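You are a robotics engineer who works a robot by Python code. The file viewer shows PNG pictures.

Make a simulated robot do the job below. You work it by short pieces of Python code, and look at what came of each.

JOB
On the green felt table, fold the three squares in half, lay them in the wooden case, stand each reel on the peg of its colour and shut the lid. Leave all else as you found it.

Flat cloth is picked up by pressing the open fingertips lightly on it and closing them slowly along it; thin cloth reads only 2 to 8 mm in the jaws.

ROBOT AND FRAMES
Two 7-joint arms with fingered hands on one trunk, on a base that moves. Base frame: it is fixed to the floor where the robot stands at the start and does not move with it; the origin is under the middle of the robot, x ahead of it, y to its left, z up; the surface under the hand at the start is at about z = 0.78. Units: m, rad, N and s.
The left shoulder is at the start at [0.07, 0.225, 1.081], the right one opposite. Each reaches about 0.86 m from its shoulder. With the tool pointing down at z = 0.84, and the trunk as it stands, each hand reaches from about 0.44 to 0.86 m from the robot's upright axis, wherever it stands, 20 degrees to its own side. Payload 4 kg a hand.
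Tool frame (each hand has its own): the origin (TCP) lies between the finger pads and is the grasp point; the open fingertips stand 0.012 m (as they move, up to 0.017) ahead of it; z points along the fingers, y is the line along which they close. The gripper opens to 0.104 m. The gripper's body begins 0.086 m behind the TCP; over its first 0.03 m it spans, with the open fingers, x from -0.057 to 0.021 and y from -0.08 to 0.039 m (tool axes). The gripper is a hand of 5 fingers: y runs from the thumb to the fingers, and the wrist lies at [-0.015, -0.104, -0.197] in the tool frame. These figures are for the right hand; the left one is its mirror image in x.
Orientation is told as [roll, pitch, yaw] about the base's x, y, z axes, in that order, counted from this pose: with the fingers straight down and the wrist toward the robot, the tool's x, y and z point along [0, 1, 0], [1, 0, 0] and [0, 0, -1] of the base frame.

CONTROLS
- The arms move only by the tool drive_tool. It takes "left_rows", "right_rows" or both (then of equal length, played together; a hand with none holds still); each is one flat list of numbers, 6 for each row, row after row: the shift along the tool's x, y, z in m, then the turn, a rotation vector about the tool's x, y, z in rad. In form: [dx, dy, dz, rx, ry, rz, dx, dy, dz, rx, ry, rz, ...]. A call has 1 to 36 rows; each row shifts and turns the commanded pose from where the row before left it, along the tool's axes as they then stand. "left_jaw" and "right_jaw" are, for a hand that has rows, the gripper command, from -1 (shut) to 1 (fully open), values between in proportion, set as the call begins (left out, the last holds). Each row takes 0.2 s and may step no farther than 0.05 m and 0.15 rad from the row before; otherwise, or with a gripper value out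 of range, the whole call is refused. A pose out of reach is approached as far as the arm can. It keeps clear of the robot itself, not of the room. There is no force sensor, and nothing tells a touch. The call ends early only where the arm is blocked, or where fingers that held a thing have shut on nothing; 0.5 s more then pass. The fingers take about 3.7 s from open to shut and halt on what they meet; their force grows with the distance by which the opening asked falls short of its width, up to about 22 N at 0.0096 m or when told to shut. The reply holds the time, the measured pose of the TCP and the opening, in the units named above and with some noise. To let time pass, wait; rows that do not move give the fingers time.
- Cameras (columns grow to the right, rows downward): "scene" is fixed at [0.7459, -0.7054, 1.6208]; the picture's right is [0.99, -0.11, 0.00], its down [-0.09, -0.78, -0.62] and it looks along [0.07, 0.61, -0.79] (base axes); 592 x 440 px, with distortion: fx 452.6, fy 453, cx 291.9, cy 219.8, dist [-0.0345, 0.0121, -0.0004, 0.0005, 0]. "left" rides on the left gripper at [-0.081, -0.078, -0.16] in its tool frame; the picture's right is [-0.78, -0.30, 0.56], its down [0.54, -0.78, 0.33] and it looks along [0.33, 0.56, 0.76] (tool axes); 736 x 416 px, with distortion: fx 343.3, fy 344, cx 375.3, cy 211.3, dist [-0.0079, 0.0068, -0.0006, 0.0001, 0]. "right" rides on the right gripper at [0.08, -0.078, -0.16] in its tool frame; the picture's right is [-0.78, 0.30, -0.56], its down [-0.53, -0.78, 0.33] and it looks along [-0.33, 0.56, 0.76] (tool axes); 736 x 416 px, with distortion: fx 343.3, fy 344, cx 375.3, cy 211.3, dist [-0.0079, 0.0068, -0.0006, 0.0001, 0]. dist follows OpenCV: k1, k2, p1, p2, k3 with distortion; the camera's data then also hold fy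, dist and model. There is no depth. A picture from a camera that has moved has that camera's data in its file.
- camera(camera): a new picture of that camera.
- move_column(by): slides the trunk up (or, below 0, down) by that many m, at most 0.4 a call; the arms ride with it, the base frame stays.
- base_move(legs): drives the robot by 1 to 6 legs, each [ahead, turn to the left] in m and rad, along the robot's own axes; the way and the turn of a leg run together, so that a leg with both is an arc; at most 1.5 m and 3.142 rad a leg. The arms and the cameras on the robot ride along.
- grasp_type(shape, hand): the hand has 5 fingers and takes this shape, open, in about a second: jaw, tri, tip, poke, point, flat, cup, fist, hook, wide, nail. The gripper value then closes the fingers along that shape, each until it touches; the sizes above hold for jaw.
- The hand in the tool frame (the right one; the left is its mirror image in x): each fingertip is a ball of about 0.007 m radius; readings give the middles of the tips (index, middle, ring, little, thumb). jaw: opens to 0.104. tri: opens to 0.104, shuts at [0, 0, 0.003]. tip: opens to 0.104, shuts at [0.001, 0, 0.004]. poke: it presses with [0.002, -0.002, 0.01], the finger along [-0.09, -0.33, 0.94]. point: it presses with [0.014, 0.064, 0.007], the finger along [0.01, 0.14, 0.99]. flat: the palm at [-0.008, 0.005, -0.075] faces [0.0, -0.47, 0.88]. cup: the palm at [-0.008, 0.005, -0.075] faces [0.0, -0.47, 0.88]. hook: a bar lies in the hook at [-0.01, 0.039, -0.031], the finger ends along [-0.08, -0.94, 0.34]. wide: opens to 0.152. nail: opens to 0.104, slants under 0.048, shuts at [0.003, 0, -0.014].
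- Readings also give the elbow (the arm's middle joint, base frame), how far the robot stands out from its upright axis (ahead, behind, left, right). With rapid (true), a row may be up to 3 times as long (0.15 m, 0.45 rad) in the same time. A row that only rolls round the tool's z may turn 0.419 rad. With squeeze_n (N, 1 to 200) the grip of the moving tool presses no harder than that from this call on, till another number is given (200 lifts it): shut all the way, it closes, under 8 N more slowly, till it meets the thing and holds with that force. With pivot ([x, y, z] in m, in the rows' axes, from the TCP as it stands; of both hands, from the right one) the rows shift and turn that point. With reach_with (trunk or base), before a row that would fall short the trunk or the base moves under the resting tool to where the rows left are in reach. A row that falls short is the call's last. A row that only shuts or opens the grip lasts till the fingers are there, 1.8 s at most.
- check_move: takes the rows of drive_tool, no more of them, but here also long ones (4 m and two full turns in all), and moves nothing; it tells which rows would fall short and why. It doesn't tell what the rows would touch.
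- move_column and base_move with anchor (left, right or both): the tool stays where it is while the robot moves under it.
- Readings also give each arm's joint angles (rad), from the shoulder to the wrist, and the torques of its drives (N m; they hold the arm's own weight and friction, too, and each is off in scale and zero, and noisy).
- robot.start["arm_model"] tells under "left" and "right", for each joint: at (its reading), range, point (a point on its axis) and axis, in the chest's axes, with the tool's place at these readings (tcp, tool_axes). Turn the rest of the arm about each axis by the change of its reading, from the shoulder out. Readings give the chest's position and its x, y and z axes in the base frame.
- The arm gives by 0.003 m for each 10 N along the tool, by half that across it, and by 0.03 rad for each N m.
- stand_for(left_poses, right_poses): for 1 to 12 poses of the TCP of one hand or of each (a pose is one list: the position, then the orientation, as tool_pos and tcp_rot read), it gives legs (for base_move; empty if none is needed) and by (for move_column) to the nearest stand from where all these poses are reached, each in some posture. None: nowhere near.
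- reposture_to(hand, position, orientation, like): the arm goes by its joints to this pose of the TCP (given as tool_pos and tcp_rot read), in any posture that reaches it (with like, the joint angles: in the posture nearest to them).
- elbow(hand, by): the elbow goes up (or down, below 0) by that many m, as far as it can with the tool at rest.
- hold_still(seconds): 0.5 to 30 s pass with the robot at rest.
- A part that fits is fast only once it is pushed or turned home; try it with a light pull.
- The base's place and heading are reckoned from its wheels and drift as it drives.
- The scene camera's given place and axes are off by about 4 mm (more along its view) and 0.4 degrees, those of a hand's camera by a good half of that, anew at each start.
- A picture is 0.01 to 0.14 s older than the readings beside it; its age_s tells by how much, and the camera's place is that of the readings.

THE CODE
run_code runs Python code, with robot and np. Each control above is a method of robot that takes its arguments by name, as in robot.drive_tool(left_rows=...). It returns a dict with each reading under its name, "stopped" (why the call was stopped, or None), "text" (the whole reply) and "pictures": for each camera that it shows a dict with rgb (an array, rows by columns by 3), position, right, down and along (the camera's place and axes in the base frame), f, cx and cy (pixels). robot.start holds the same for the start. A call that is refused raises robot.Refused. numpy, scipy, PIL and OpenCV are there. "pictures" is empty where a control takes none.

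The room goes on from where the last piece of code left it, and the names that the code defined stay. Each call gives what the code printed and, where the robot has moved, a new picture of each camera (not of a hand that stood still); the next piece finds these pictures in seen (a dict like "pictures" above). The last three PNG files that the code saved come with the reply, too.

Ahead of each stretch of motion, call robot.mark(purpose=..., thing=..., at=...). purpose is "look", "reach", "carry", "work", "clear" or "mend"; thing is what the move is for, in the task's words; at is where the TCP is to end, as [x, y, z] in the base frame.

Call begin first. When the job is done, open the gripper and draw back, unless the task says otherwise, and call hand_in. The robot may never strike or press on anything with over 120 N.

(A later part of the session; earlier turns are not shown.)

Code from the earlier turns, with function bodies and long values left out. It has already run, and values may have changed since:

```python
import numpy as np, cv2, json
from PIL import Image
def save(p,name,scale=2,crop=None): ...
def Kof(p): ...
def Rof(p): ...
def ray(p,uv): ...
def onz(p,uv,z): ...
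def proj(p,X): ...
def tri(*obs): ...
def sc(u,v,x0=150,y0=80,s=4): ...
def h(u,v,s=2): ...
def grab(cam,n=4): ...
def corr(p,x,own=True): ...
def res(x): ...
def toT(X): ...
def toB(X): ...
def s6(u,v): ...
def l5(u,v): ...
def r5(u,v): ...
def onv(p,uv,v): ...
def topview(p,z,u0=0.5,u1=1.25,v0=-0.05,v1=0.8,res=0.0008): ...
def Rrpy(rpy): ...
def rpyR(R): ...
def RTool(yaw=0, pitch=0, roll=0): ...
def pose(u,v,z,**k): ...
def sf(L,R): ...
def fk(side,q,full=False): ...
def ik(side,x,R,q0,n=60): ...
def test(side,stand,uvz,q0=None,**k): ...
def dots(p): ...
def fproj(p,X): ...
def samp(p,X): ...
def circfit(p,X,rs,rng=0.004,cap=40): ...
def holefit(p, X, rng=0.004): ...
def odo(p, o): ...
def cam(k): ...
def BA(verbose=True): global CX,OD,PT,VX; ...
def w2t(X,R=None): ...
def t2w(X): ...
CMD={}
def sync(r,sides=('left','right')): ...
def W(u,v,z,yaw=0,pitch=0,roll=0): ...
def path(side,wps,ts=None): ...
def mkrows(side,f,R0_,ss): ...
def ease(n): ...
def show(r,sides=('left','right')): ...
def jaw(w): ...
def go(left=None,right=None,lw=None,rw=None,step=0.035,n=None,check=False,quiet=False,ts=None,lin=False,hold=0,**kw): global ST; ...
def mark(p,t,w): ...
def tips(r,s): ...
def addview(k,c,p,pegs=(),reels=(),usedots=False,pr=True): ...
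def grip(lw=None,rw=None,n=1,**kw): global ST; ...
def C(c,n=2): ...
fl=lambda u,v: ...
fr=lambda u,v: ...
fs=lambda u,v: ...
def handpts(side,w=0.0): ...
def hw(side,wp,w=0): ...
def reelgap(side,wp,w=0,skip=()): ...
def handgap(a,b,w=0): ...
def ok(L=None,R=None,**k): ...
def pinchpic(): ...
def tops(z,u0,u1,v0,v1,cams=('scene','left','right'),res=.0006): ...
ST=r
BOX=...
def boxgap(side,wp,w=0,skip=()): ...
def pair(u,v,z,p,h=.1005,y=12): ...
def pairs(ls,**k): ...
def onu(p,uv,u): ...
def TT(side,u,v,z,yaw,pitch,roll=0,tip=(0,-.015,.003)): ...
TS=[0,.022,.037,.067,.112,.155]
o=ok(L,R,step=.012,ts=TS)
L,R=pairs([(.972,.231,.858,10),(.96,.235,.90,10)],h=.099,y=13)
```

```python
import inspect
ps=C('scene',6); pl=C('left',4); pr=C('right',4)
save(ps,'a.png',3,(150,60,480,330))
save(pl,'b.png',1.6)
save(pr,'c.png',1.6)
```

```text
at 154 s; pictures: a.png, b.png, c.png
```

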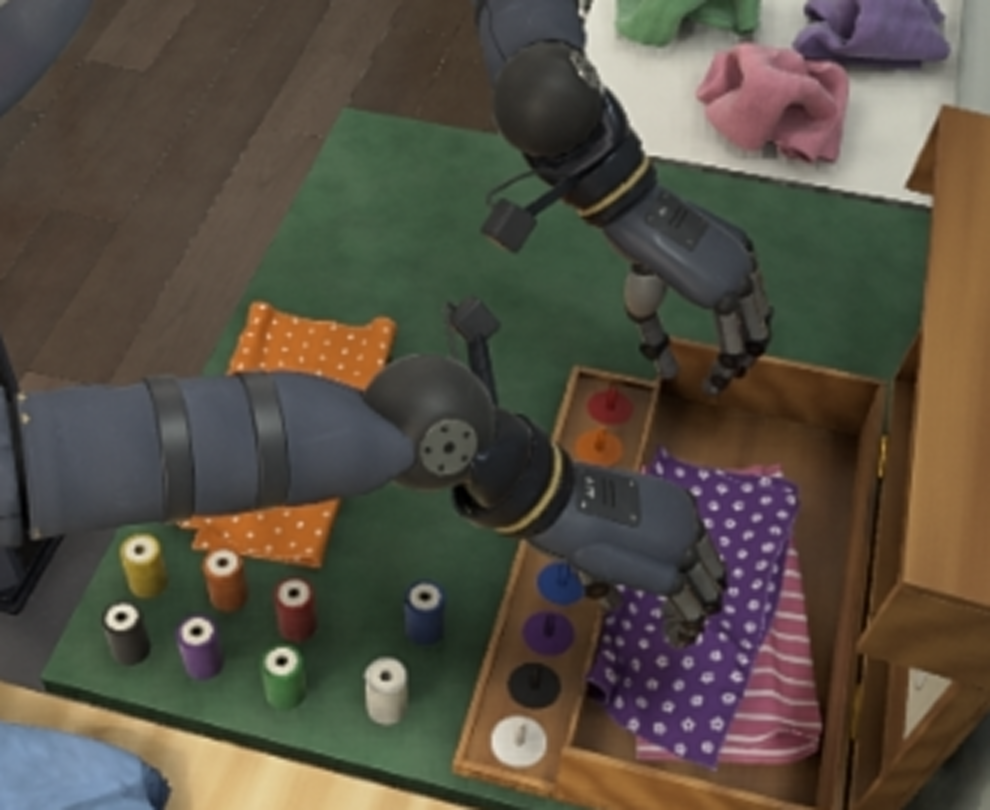

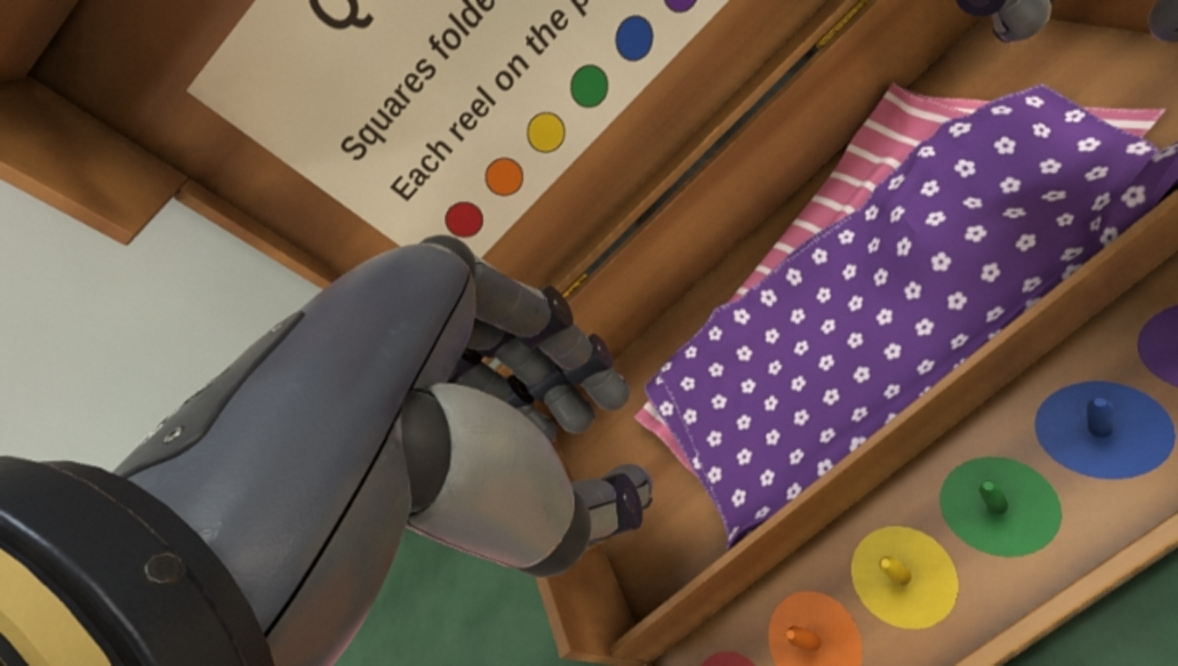

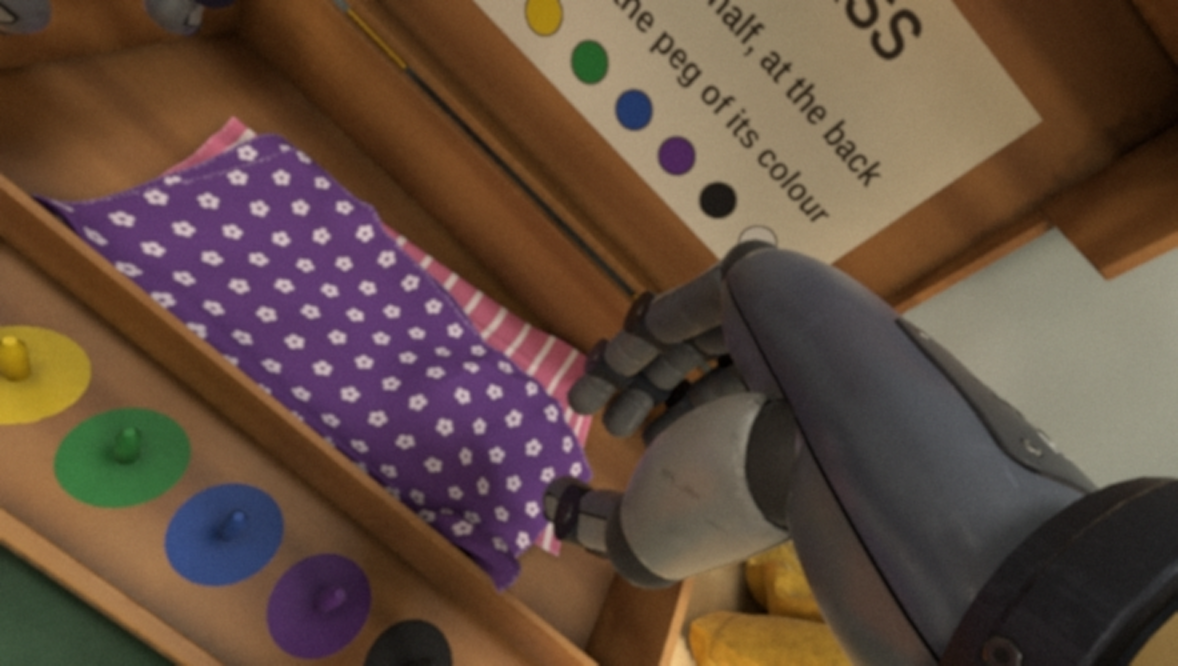

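```python
ps=C('scene',12); pl=C('left',10); pr=C('right',10)
save(ps,'a.png',8,(330,190,440,330))
save(pl,'b.png',4.5,(500,30,736,230))
save(pr,'c.png',4.5,(190,170,420,380))
print(ST['text'])
```

```text
time_s: 153.9
left_tool_pos: [1.0146, -0.0706, 0.9014]
left_tcp_rot: [-0.002, -0.178, -0.621]
left_gripper_width: 0.0214
left_shape: jaw
left_fingertips: [[-0.0057, 0.0165, 0.0039], [0.0113, 0.0168, 0.0035], [0.0267, 0.0172, -0.0001], [0.042, 0.0205, -0.012], [-0.0007, -0.0184, 0.0034]]
left_joint angles: [1.326, 0.093, -1.541, 1.269, 0.588, -1.093, 1.183]
left_joint torques: [17.87, -0.67, 7.81, 1.31, -0.77, 0.4, 0.03]
left_elbow: [0.898, 0.332, 1.102]
right_tool_pos: [0.9369, -0.254, 0.9]
right_tcp_rot: [-0.002, -0.173, -0.162]
right_gripper_width: 0.0207
right_shape: jaw
right_fingertips: [[0.006, 0.0185, 0.0042], [-0.0113, 0.0182, 0.004], [-0.0284, 0.0179, 0.0002], [-0.0437, 0.0202, -0.0124], [-0.0006, -0.0188, 0.0025]]
right_joint angles: [1.34, 0.976, -1.56, 1.557, -2.126, 0.646, -2.552]
right_joint torques: [17.23, 1.96, 8.24, 0.91, -0.29, -0.63, -0.04]
right_elbow: [0.497, -0.282, 1.136]
left joints allow a turn about the tool's z of: [1.571, -1.047]
right joints allow a turn about the tool's z of: [2.793, -0.175]
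trunk travel left (down, up): [-0.676, 0.264]
robot x, y, heading: [0.4459, 0.2694, -0.408]
stands out: [0.71, 0.27, 0.31, 0.55]
chest position: [0.4456, 0.2702, 1.1814]
chest axes: [[0.9179, -0.3968, -0.0002], [0.3968, 0.9179, 0.0002], [0.0001, -0.0002, 1.0]]
at 154 s; pictures: a.png, b.png, c.png
```

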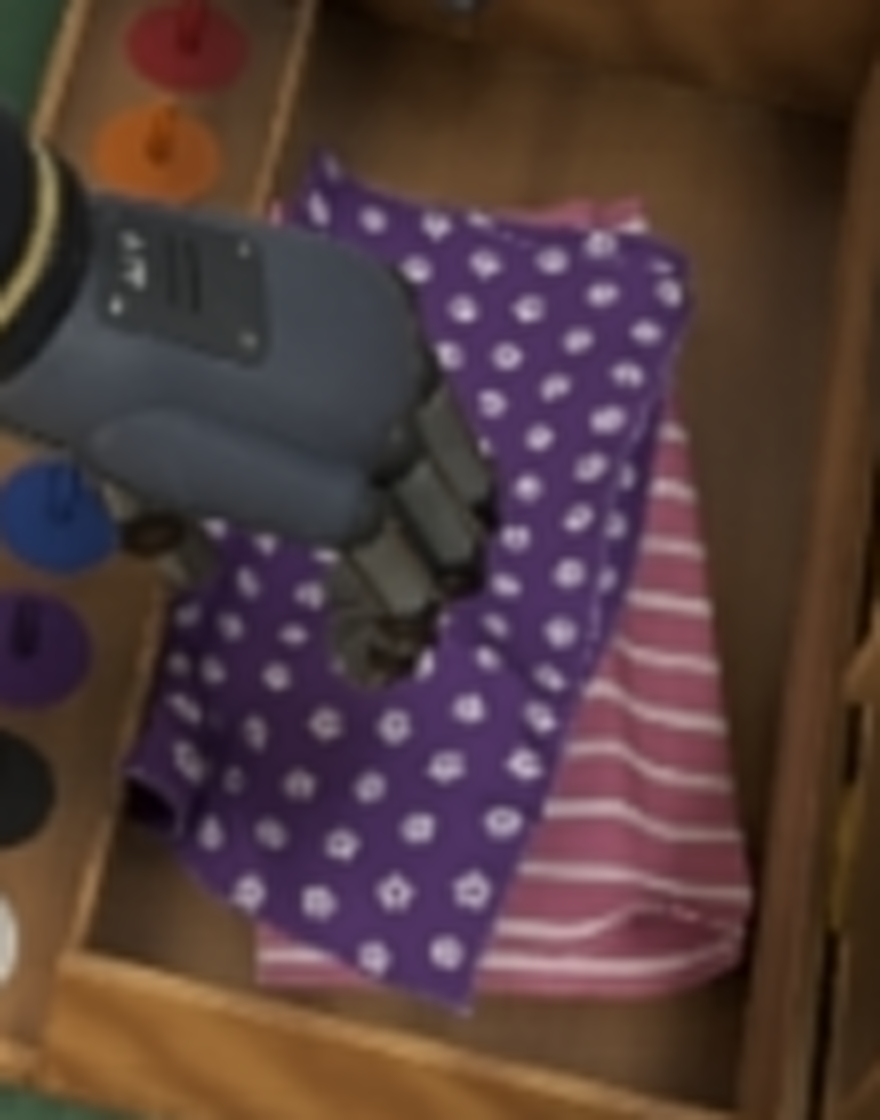

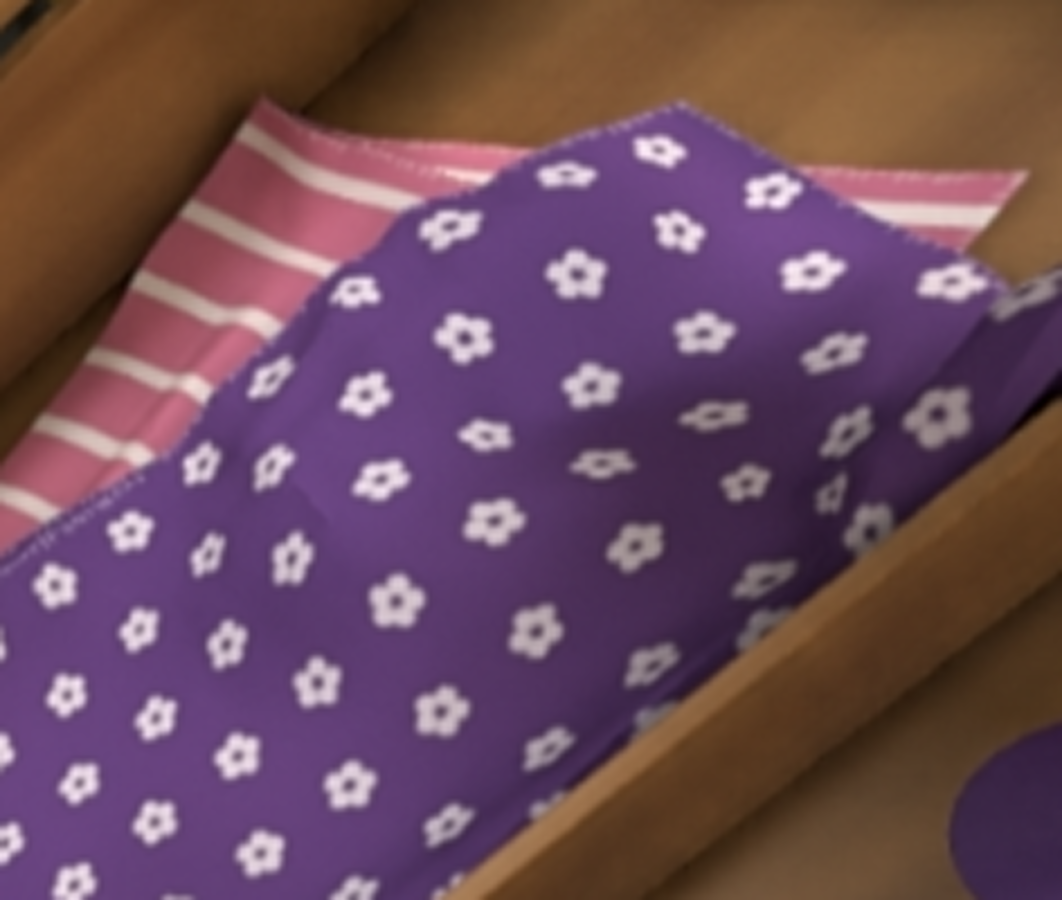

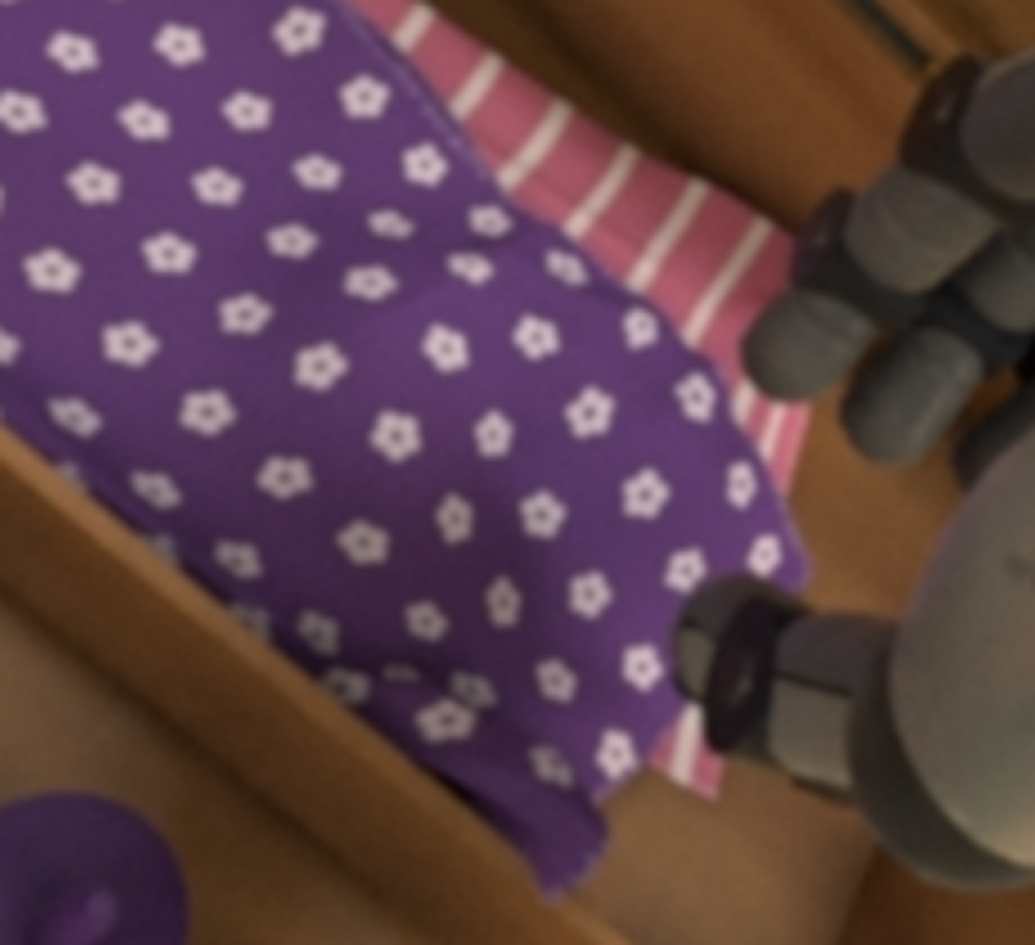

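```python
def rect(p,z,us,vs):
    UU,VV=np.meshgrid(us,vs,indexing='ij')
    X=toB(np.stack([UU,VV,np.full_like(UU,z)],-1).reshape(-1,3))
    c=(X-p['position'])@Rof(p).T; x=c[:,0]/c[:,2]; y=c[:,1]/c[:,2]; k1,k2,p1,p2,k3=p['dist']; r2=x*x+y*y
    xd=x*(1+k1*r2+k2*r2*r2)+2*p1*x*y+p2*(r2+2*x*x); yd=y*(1+k1*r2+k2*r2*r2)+p1*(r2+2*y*y)+2*p2*x*y
    mx=(p['f']*xd+p['cx']); my=(p['fy']*yd+p['cy'])
    return cv2.remap(np.ascontiguousarray(p['rgb']),mx.reshape(UU.shape).astype('f4'),my.reshape(UU.shape).astype('f4'),cv2.INTER_CUBIC)
def hmap(pa,pb,u0,u1,v0,v1,z0=.785,z1=.84,res=.0006,sig=9):
    us=np.arange(u1,u0,-res); vs=np.arange(v1,v0,-res); zs=np.arange(z0,z1,.0007); S=[]
    for z in zs:
        a=rect(pa,z,us,vs)[...,1].astype('f4'); b=rect(pb,z,us,vs)[...,1].astype('f4')
        a=cv2.GaussianBlur(a,(0,0),1.5); b=cv2.GaussianBlur(b,(0,0),1.2)
        G=lambda x:cv2.GaussianBlur(x,(0,0),sig)
        a=a-G(a); b=b-G(b); S.append(G(a*b)/np.sqrt(G(a*a)*G(b*b)+4))
    S=np.array(S); return us,vs,zs,S
us,vs,zs,S=hmap(pl,pr,.92,1.11,.05,.37)
Z=zs[S.argmax(0)]; Q=S.max(0)
im=cv2.applyColorMap(np.clip((Z-.785)/.05*255,0,255).astype('u1'),cv2.COLORMAP_TURBO)[...,::-1].copy(); im[Q<.55]=0
t=topview(pl,.805,.92,1.11,.05,.37,.0006)
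im=cv2.resize(im,(t.shape[1],t.shape[0]))
save(np.vstack([t,im]),'a.png',1.8)
np.set_printoptions(linewidth=200)
print('v   ',np.round(np.arange(.33,.08,-.015),3))
for u in np.arange(1.06,.935,-.01):
    i=np.abs(us-u).argmin(); print('%.2f'%u,[int(round((Z[i,np.abs(vs-v).argmin()]-.788)*1000)) if Q[i,np.abs(vs-v).argmin()]>.6 else -9 for v in np.arange(.33,.08,-.015)])
```

```text
v    [0.33  0.315 0.3   0.285 0.27  0.255 0.24  0.225 0.21  0.195 0.18  0.165 0.15  0.135 0.12  0.105 0.09 ]
1.06 [16, 15, 16, 18, 20, 10, 8, 7, 5, 5, 6, 8, 8, 7, -9, 3, 1]
1.05 [16, 15, 16, 17, 18, 15, 43, 45, 10, 9, 10, 12, 47, 47, -9, -9, -9]
1.04 [13, 13, 15, 17, 17, 17, 17, 15, 13, 11, 13, 45, 45, 45, -9, -9, 10]
1.03 [12, 12, 11, 10, 9, 8, 6, 6, 10, 11, 16, 20, 24, 23, 20, 16, 9]
1.02 [10, 8, 8, 9, 8, 7, 6, 6, 8, 13, 19, 22, 20, 19, 17, 11, 8]
1.01 [8, 7, 6, 5, 5, 4, 4, 5, 9, 16, 20, 20, 19, 17, 14, 9, -9]
1.00 [6, 5, 5, 4, 4, 4, 4, 5, 8, 16, 20, 17, 12, 9, 6, 2, -9]
0.99 [5, 5, 5, 4, 4, 4, 4, 4, 6, 12, 17, 17, 12, 8, 5, 3, 2]
0.98 [5, 5, 5, 4, 4, 4, 4, 4, 5, 7, 16, 17, 12, 8, 7, 5, 3]
0.97 [5, 5, 5, 5, 5, 4, 4, 4, 4, 6, 10, 15, 12, 10, 9, 7, -9]
0.96 [6, 7, 7, 8, 7, 6, 5, 5, 6, 8, 11, 15, 14, -9, -9, -9, -9]
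0.95 [11, 11, 12, 12, 12, 10, 8, 7, 8, 50, 13, 17, -9, 29, -3, -9, -9]
0.94 [14, 12, 13, 13, 13, 13, 12, 11, 12, 14, 17, 20, 24, 30, 35, -9, -9]
at 154 s; pictures: a.png
```

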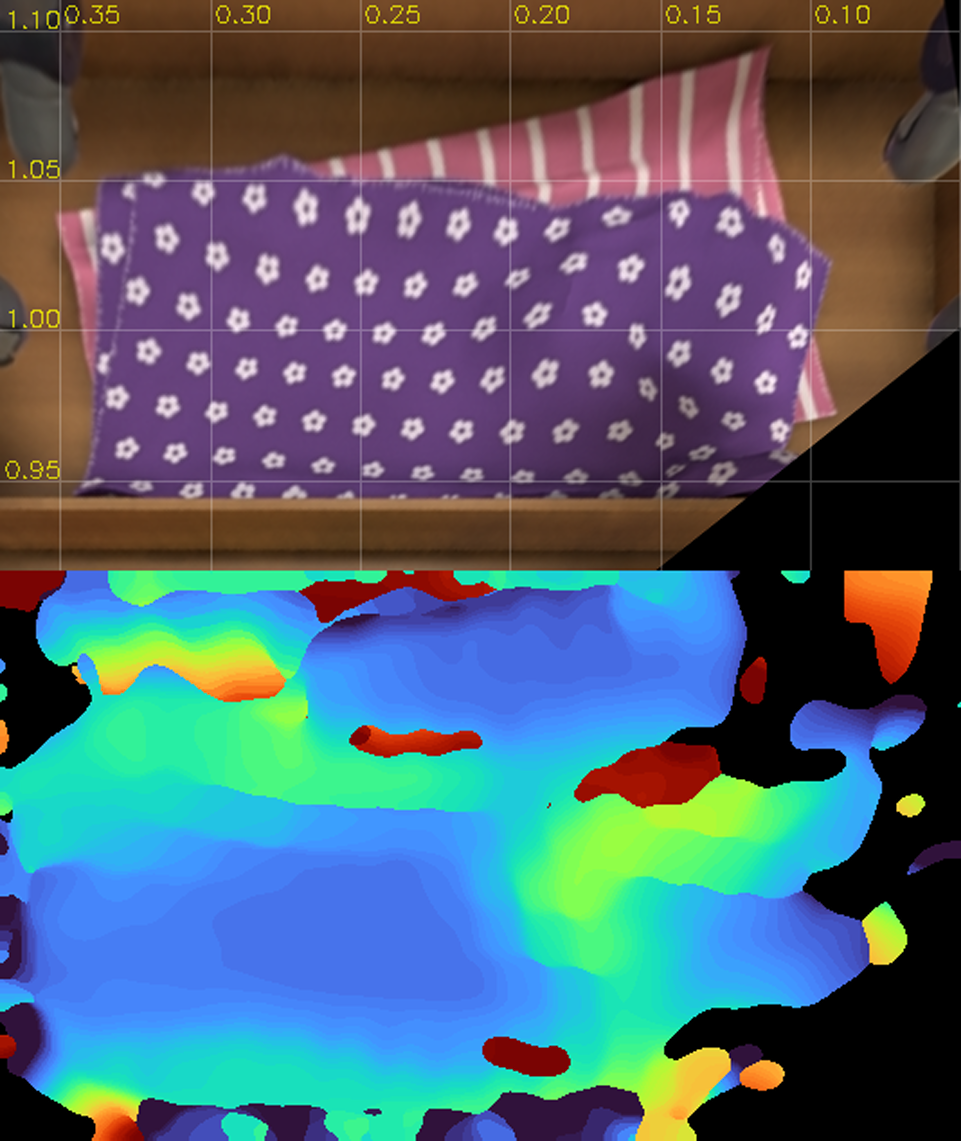

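```python
import os,glob,time
print(os.getcwd())
for f in sorted(glob.glob('*'),key=os.path.getmtime): print(f,os.path.getsize(f),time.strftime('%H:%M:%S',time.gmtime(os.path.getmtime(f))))
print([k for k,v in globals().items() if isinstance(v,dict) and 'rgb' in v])
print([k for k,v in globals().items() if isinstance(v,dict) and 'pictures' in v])
```

```text
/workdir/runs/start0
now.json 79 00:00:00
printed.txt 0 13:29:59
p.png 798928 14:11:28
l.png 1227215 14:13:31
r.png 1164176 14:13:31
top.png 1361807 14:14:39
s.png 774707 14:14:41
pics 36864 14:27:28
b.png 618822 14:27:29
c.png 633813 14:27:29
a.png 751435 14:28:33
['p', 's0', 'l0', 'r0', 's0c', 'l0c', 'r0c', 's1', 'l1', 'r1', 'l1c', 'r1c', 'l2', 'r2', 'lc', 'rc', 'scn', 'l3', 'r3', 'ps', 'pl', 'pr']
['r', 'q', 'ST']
at 154 s; pictures: none, as the robot has not moved
```

```python
fs=sorted(glob.glob('pics/*'),key=os.path.getmtime); print(len(fs))
last=None
for f in fs:
    t=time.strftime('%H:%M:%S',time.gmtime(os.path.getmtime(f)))
    if t>'14:05' and t<'14:15': print(f,t)
```

```text
1242
at 154 s; pictures: none, as the robot has not moved
```

```python
fs=sorted(glob.glob('pics/*')); print(fs[:6]); print([os.path.basename(f) for f in fs if f.endswith('png')][-230:])
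```

```text
['pics/000_left.json', 'pics/000_left.png', 'pics/000_right.json', 'pics/000_right.png', 'pics/000_scene.json', 'pics/000_scene.png']
['376_scene.png', '377_scene.png', '378_scene.png', '379_scene.png', '380_scene.png', '381_scene.png', '382_scene.png', '383_scene.png', '384_scene.png', '385_scene.png', '386_scene.png', '387_scene.png', '388_scene.png', '389_scene.png', '390_scene.png', '391_left.png', '392_left.png', '394_left.png', '394_right.png', '394_scene.png', '398_scene.png', '399_scene.png', '400_left.png', '401_left.png', '402_left.png', '402_right.png', '402_scene.png', '405_left.png', '406_right.png', '407_left.png', '407_right.png', '407_scene.png', '409_left.png', '410_right.png', '411_left.png', '411_right.png', '411_scene.png', '413_scene.png', '414_scene.png', '415_scene.png', '416_left.png', '416_right.png', '416_scene.png', '419_left.png', '420_left.png', '421_right.png', '422_right.png', '423_right.png', '424_right.png', '425_scene.png', '426_scene.png', '427_scene.png', '428_scene.png', '429_left.png', '429_right.png', '429_scene.png', '431_left.png', '431_right.png', '431_scene.png', '433_scene.png', '434_scene.png', '435_scene.png', '436_right.png', '437_right.png', '438_left.png', '439_left.png', '440_left.png', '440_right.png', '440_scene.png', '443_scene.png', '444_scene.png', '445_scene.png', '446_right.png', '447_right.png', '448_left.png', '449_left.png', '450_left.png', '450_right.png', '450_scene.png', '454_scene.png', '455_scene.png', '456_left.png', '457_left.png', '458_left.png', '458_right.png', '458_scene.png', '462_scene.png', '463_scene.png', '464_scene.png', '465_right.png', '466_right.png', '467_left.png', '468_left.png', '469_left.png', '469_right.png', '469_scene.png', '473_right.png', '474_right.png', '475_right.png',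 '476_right.png', '477_right.png', '478_left.png', '479_left.png', '480_left.png', '480_right.png', '480_scene.png', '483_right.png', '484_right.png', '485_left.png', '486_left.png', '487_left.png', '487_right.png', '487_scene.png', '490_scene.png', '491_scene.png', '492_left.png', '493_left.png', '494_right.png', '495_right.png', '496_scene.png', '497_scene.png', '498_scene.png', '499_left.png', '499_right.png', '499_scene.png', '501_left.png', '502_right.png', '503_left.png', '503_right.png', '503_scene.png', '505_left.png', '506_right.png', '507_left.png', '507_right.png', '507_scene.png', '509_scene.png', '510_scene.png', '511_scene.png', '512_left.png', '512_right.png', '512_scene.png', '515_left.png', '516_left.png', '517_right.png', '518_right.png', '519_right.png', '520_right.png', '521_scene.png', '522_scene.png', '523_scene.png', '524_scene.png', '525_left.png', '525_right.png', '525_scene.png', '526_scene.png', '529_left.png', '530_left.png', '531_right.png', '532_right.png', '533_right.png', '534_right.png', '535_scene.png', '536_scene.png', '537_scene.png', '538_scene.png', '539_left.png', '539_right.png', '539_scene.png', '542_scene.png', '543_scene.png', '544_scene.png', '545_left.png', '545_right.png', '545_scene.png', '548_right.png', '549_right.png', '550_left.png', '551_left.png', '552_scene.png', '553_scene.png', '554_scene.png', '555_left.png', '555_right.png', '555_scene.png', '556_scene.png', '557_scene.png', '558_scene.png', '559_scene.png', '560_scene.png', '561_scene.png', '562_left.png', '563_left.png', '564_left.png', '565_left.png', '566_right.png', '567_right.png', '568_right.png', '569_right.png', '570_scene.png', '571_scene.png', '572_scene.png', '573_scene.png', '574_scene.png', '575_scene.png', '576_scene.png', '577_scene.png', '578_scene.png',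 '579_scene.png', '580_scene.png', '581_scene.png', '582_left.png', '583_left.png', '584_left.png', '585_left.png', '586_left.png', '587_left.png', '588_left.png', '589_left.png', '590_left.png', '591_left.png', '592_right.png', '593_right.png', '594_right.png', '595_right.png', '596_right.png', '597_right.png', '598_right.png', '599_right.png', '600_right.png', '601_right.png']
at 154 s; pictures: none, as the robot has not moved
```

```python
L_=lambda n,c:np.array(Image.open('pics/%03d_%s.png'%(n,c)).convert('RGB'))
ids=[499,503,507,512,525,539,545,555]
ims=[cv2.resize(L_(n,'scene')[130:330,190:440],None,fx=2,fy=2,interpolation=cv2.INTER_CUBIC) for n in ids]
Image.fromarray(np.vstack([np.hstack(ims[:4]),np.hstack(ims[4:])])).save('a.png')
ims=[L_(n,'right') for n in [512,525,539,545]]
Image.fromarray(np.vstack([np.hstack(ims[:2]),np.hstack(ims[2:])])).save('b.png')
ims=[L_(n,'left') for n in [512,525,539,545]]
Image.fromarray(np.vstack([np.hstack(ims[:2]),np.hstack(ims[2:])])).save('c.png')
```

```text
at 154 s; pictures: a.png, b.png, c.png
```

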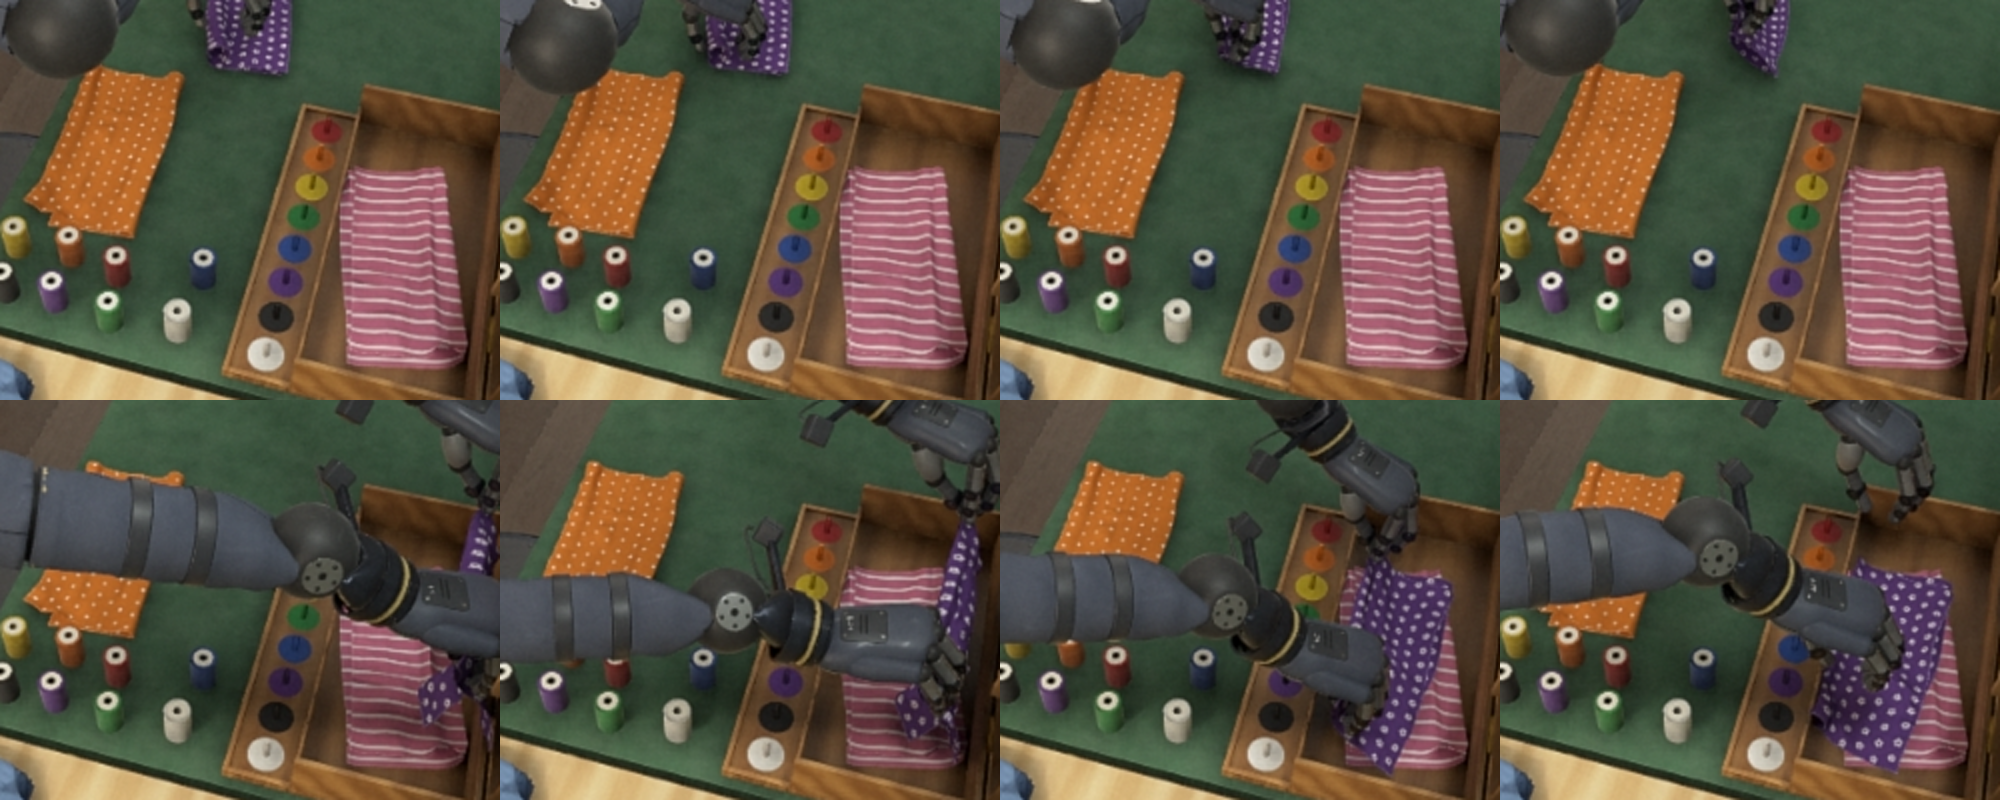

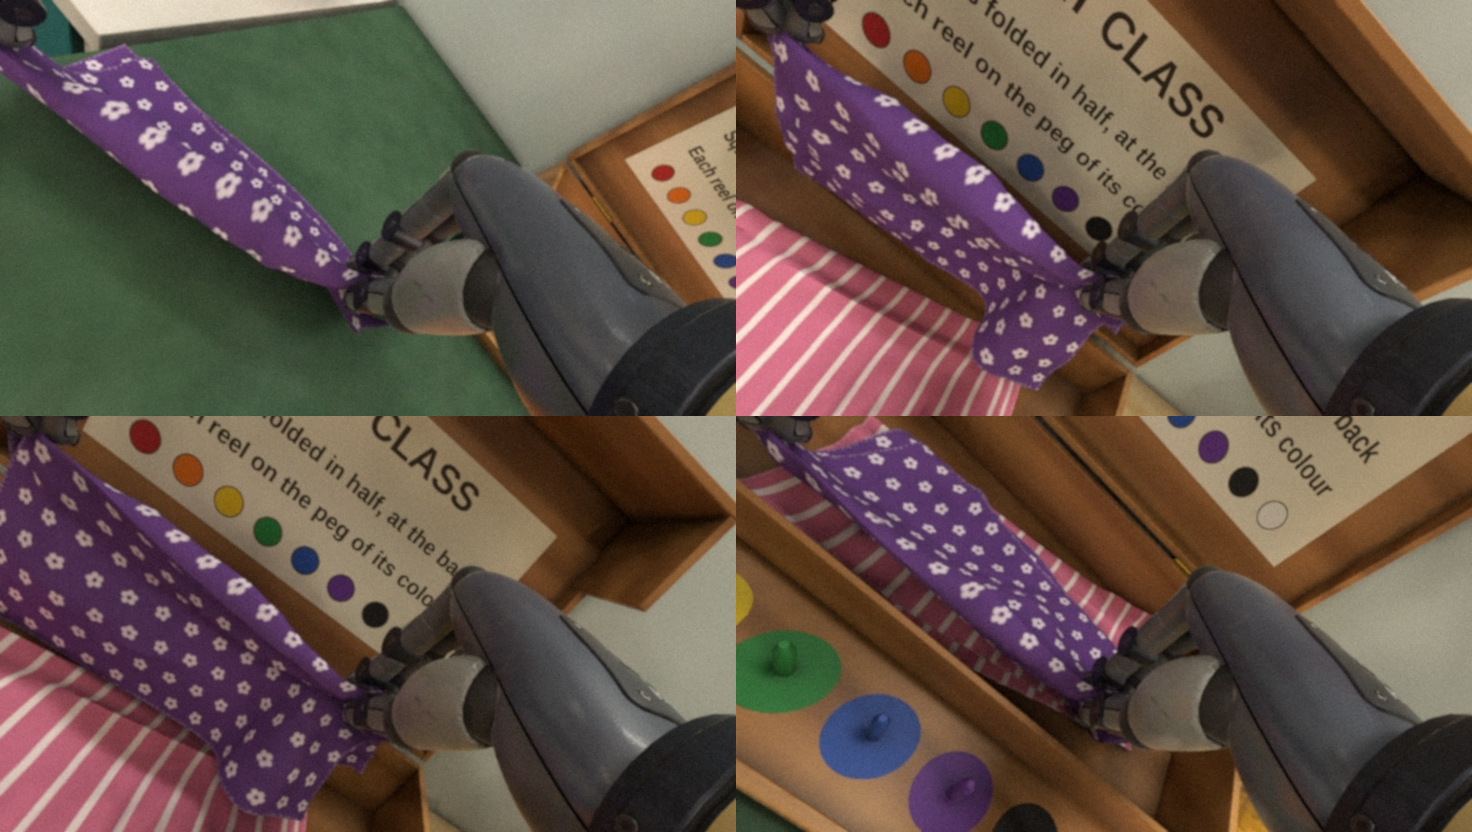

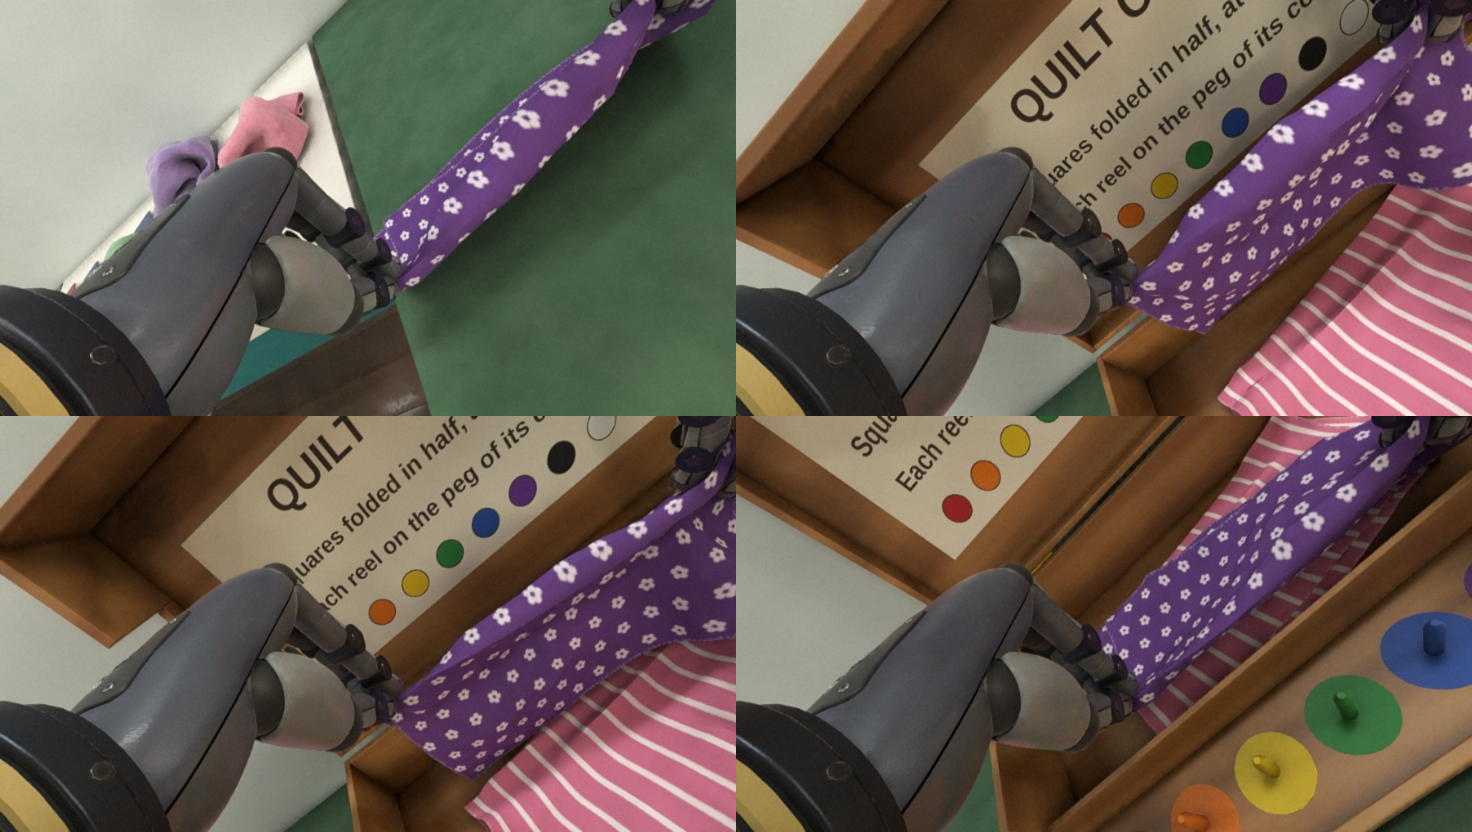

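```python
import json
print(open('pics/539_right.json').read()[:900])
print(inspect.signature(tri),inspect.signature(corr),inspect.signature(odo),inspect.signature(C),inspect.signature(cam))
def avg(ns,c): return np.mean([L_(n,c) for n in ns],0).astype('u1')
A=avg([539,535,536,537,538],'scene'); B=avg([542,543,544,545],'scene')
save(np.hstack([A[220:330,340:440],B[220:330,340:440]]),'a.png',8)
save(avg([531,532,533,534,539],'right')[230:416,170:420],'b.png',4)
save(np.hstack([L_(539,'left')[60:300,560:736],L_(545,'left')[0:240,560:736]]),'c.png',4)
```

```text
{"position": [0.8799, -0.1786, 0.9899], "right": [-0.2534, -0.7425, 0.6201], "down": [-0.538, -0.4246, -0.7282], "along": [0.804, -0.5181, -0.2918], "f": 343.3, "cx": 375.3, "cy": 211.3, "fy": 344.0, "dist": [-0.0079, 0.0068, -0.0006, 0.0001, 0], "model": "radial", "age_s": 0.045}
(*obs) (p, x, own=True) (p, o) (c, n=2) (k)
at 154 s; pictures: a.png, b.png, c.png
```

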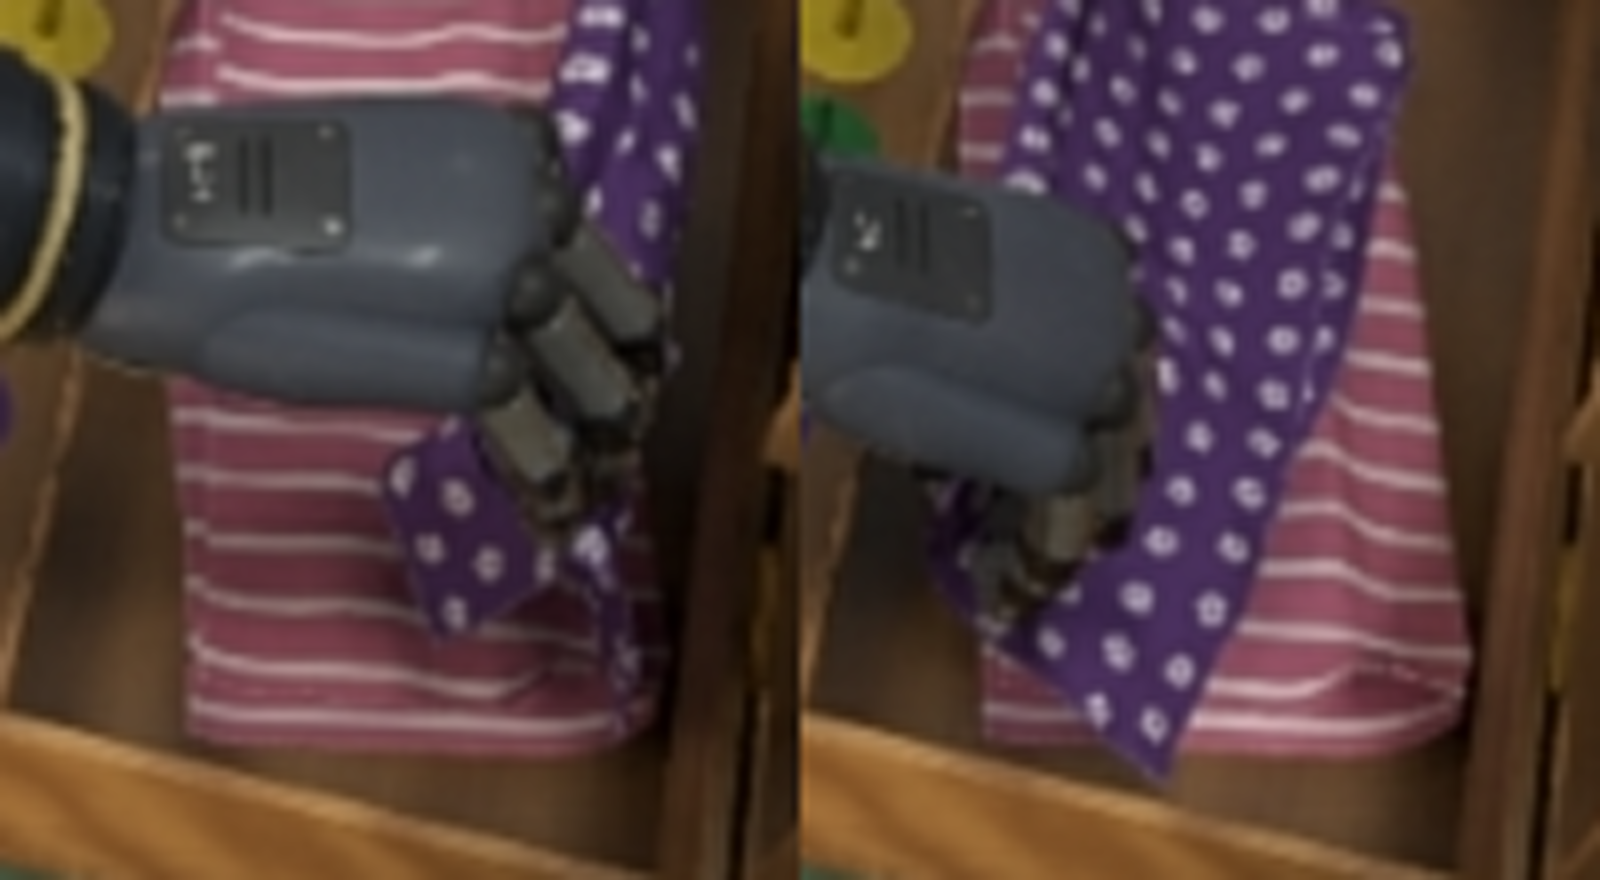

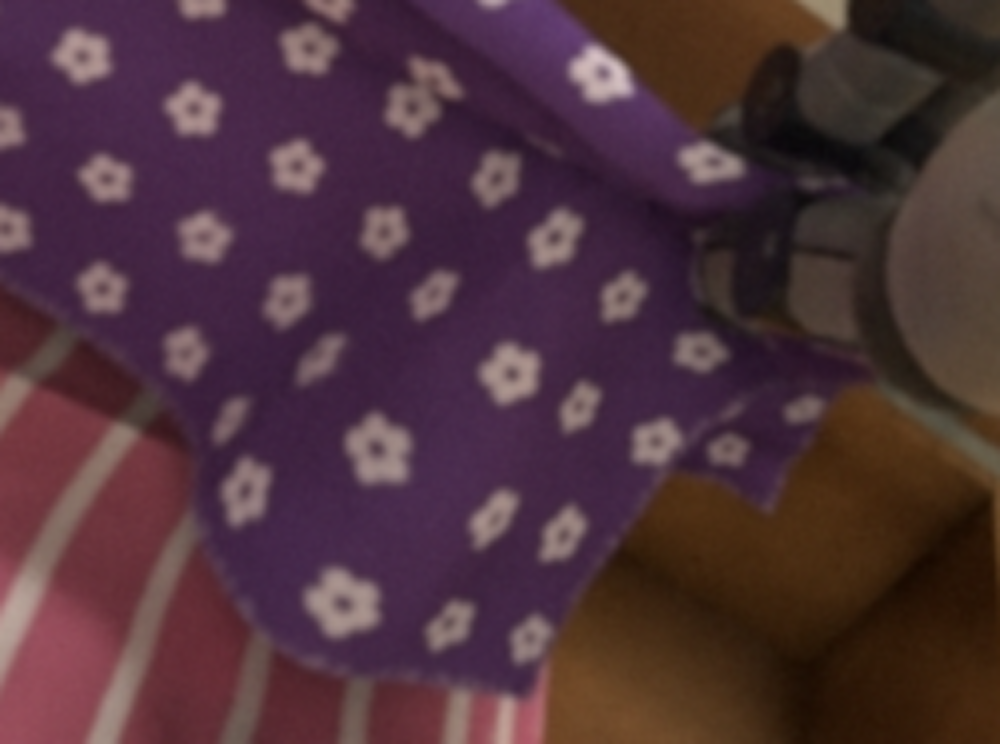

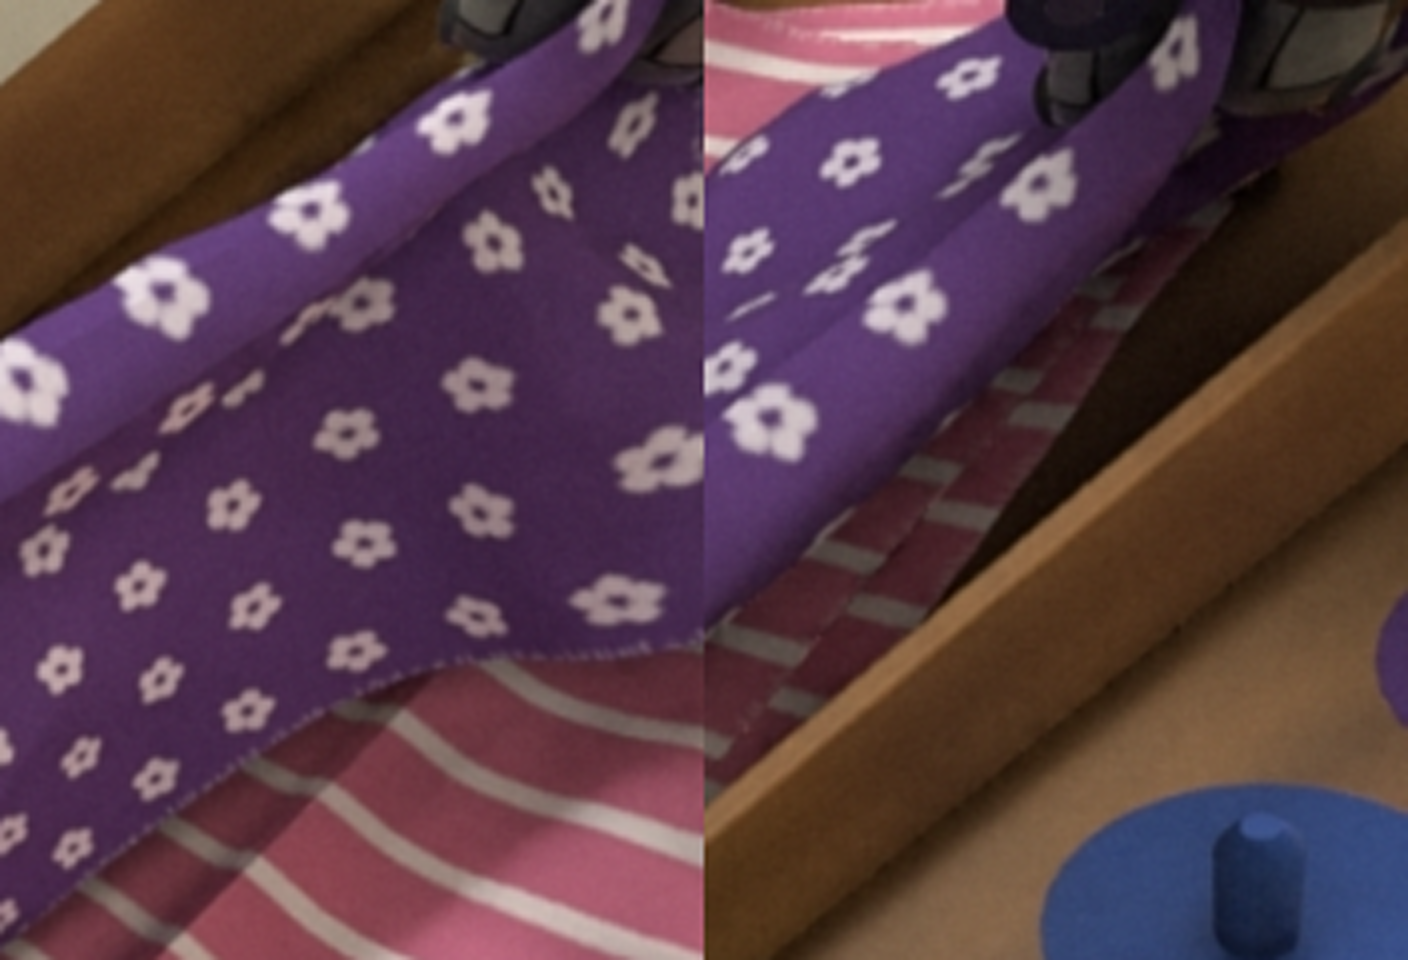

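```python
for yl,yr in((-35,13),(-40,10),(-30,15)):
    La=W(.995,.312,.8025,yl,2); Ra=W(.995,.215,.806,yr,1); Rb=W(1.0,.116,.806,yr,1)
    Lm=W(.985,.32,.85,yl*.85,5); Rm=W(.985,.2,.85,yr,5)
    print(yl,yr,'gap',handgap(La,Ra,.02),handgap(Lm,Rm,.02),boxgap('left',La,.02),boxgap('right',Ra,.02),boxgap('right',Rb,.02))
    print(ok([Lm,La],[Rm,Ra]),ok([Lm,La,La],[Rm,Ra,Rb]))
print(BOX)
```

```text
-35 13 gap -0.029 -0.016 ('front', 0.022) ('front', 0.02) ('wallR', 0.02)
(True, 'every row is in reach') (True, 'every row is in reach')
-40 10 gap -0.023 -0.011 ('front', 0.024) ('front', 0.019) ('wallR', 0.018)
(True, 'every row is in reach') (True, 'every row is in reach')
-30 15 gap -0.036 -0.021 ('front', 0.021) ('front', 0.02) ('wallR', 0.022)
(True, 'every row is in reach') (True, 'every row is in reach')
{'wallL': ((0.932, 0.408, 0.78), (1.108, 0.414, 0.853)), 'wallR': ((0.932, 0.042, 0.78), (1.108, 0.048, 0.853)), 'back': ((1.1, 0.042, 0.78), (1.108, 0.414, 0.853)), 'front': ((0.931, 0.042, 0.78), (0.937, 0.414, 0.822)), 'pegs': ((0.897, 0.06, 0.78), (0.904, 0.39, 0.814)), 'lidrail': ((1.108, 0.042, 0.85), (1.135, 0.414, 0.86)), 'lidtop': ((1.128, 0.042, 0.85), (1.16, 0.414, 1.1)), 'lidfront': ((1.074, 0.042, 1.088), (1.152, 0.414, 1.101)), 'skL': ((1.068, 0.408, 1.03), (1.15, 0.414, 1.1)), 'skR': ((1.068, 0.042, 1.03), (1.15, 0.048, 1.1)), 'railL': ((1.108, 0.408, 0.85), (1.15, 0.414, 1.1)), 'railR': ((1.108, 0.042, 0.85), (1.15, 0.048, 1.1))}
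at 154 s; pictures: scene
```

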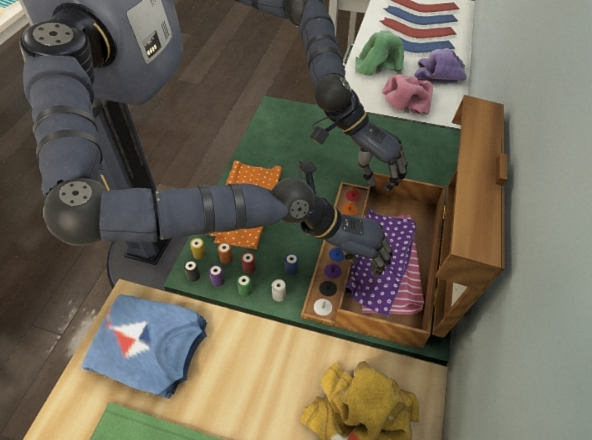

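```python
print(np.round(toT(toB([0,0,0])+RTool(0,0,10)[:,2])-toT(toB([0,0,0])),2))
for yl in(-35,-50,-65):
  for rl in(0,10,20,-10,-20):
    for yr in(13,20):
        La=W(.995,.315,.8025,yl,2,rl); Ra=W(.995,.212,.806,yr,1)
        print(yl,rl,yr,handgap(La,Ra,.02),boxgap('left',La,.02),end=' | ')
    print()
```

```text
[-0.    0.17 -0.98]
-35 0 13 -0.025 ('front', 0.022) | -35 0 20 -0.016 ('front', 0.022) | 
-35 10 13 -0.017 ('front', 0.019) | -35 10 20 -0.019 ('front', 0.019) | 
-35 20 13 -0.011 ('front', 0.015) | -35 20 20 0.001 ('front', 0.015) | 
-35 -10 13 -0.006 ('front', 0.025) | -35 -10 20 0.006 ('front', 0.025) | 
-35 -20 13 0.021 ('wallL', 0.027) | -35 -20 20 0.035 ('wallL', 0.027) | 
-50 0 13 0.003 ('front', 0.028) | -50 0 20 0.013 ('front', 0.028) | 
-50 10 13 0.002 ('front', 0.023) | -50 10 20 0.007 ('front', 0.023) | 
-50 20 13 0.011 ('front', 0.017) | -50 20 20 0.017 ('front', 0.017) | 
-50 -10 13 0.019 ('front', 0.031) | -50 -10 20 0.032 ('front', 0.031) | 
-50 -20 13 0.043 ('back', 0.026) | -50 -20 20 0.041 ('back', 0.026) | 
-65 0 13 0.03 ('front', 0.034) | -65 0 20 0.036 ('front', 0.034) | 
-65 10 13 0.028 ('front', 0.028) | -65 10 20 0.036 ('front', 0.028) | 
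-65 20 13 0.03 ('front', 0.022) | -65 20 20 0.036 ('front', 0.022) | 
-65 -10 13 0.041 ('back', 0.032) | -65 -10 20 0.037 ('back', 0.032) | 
-65 -20 13 0.041 ('back', 0.022) | -65 -20 20 0.037 ('back', 0.022) |
at 154 s; pictures: none, as the robot has not moved
```

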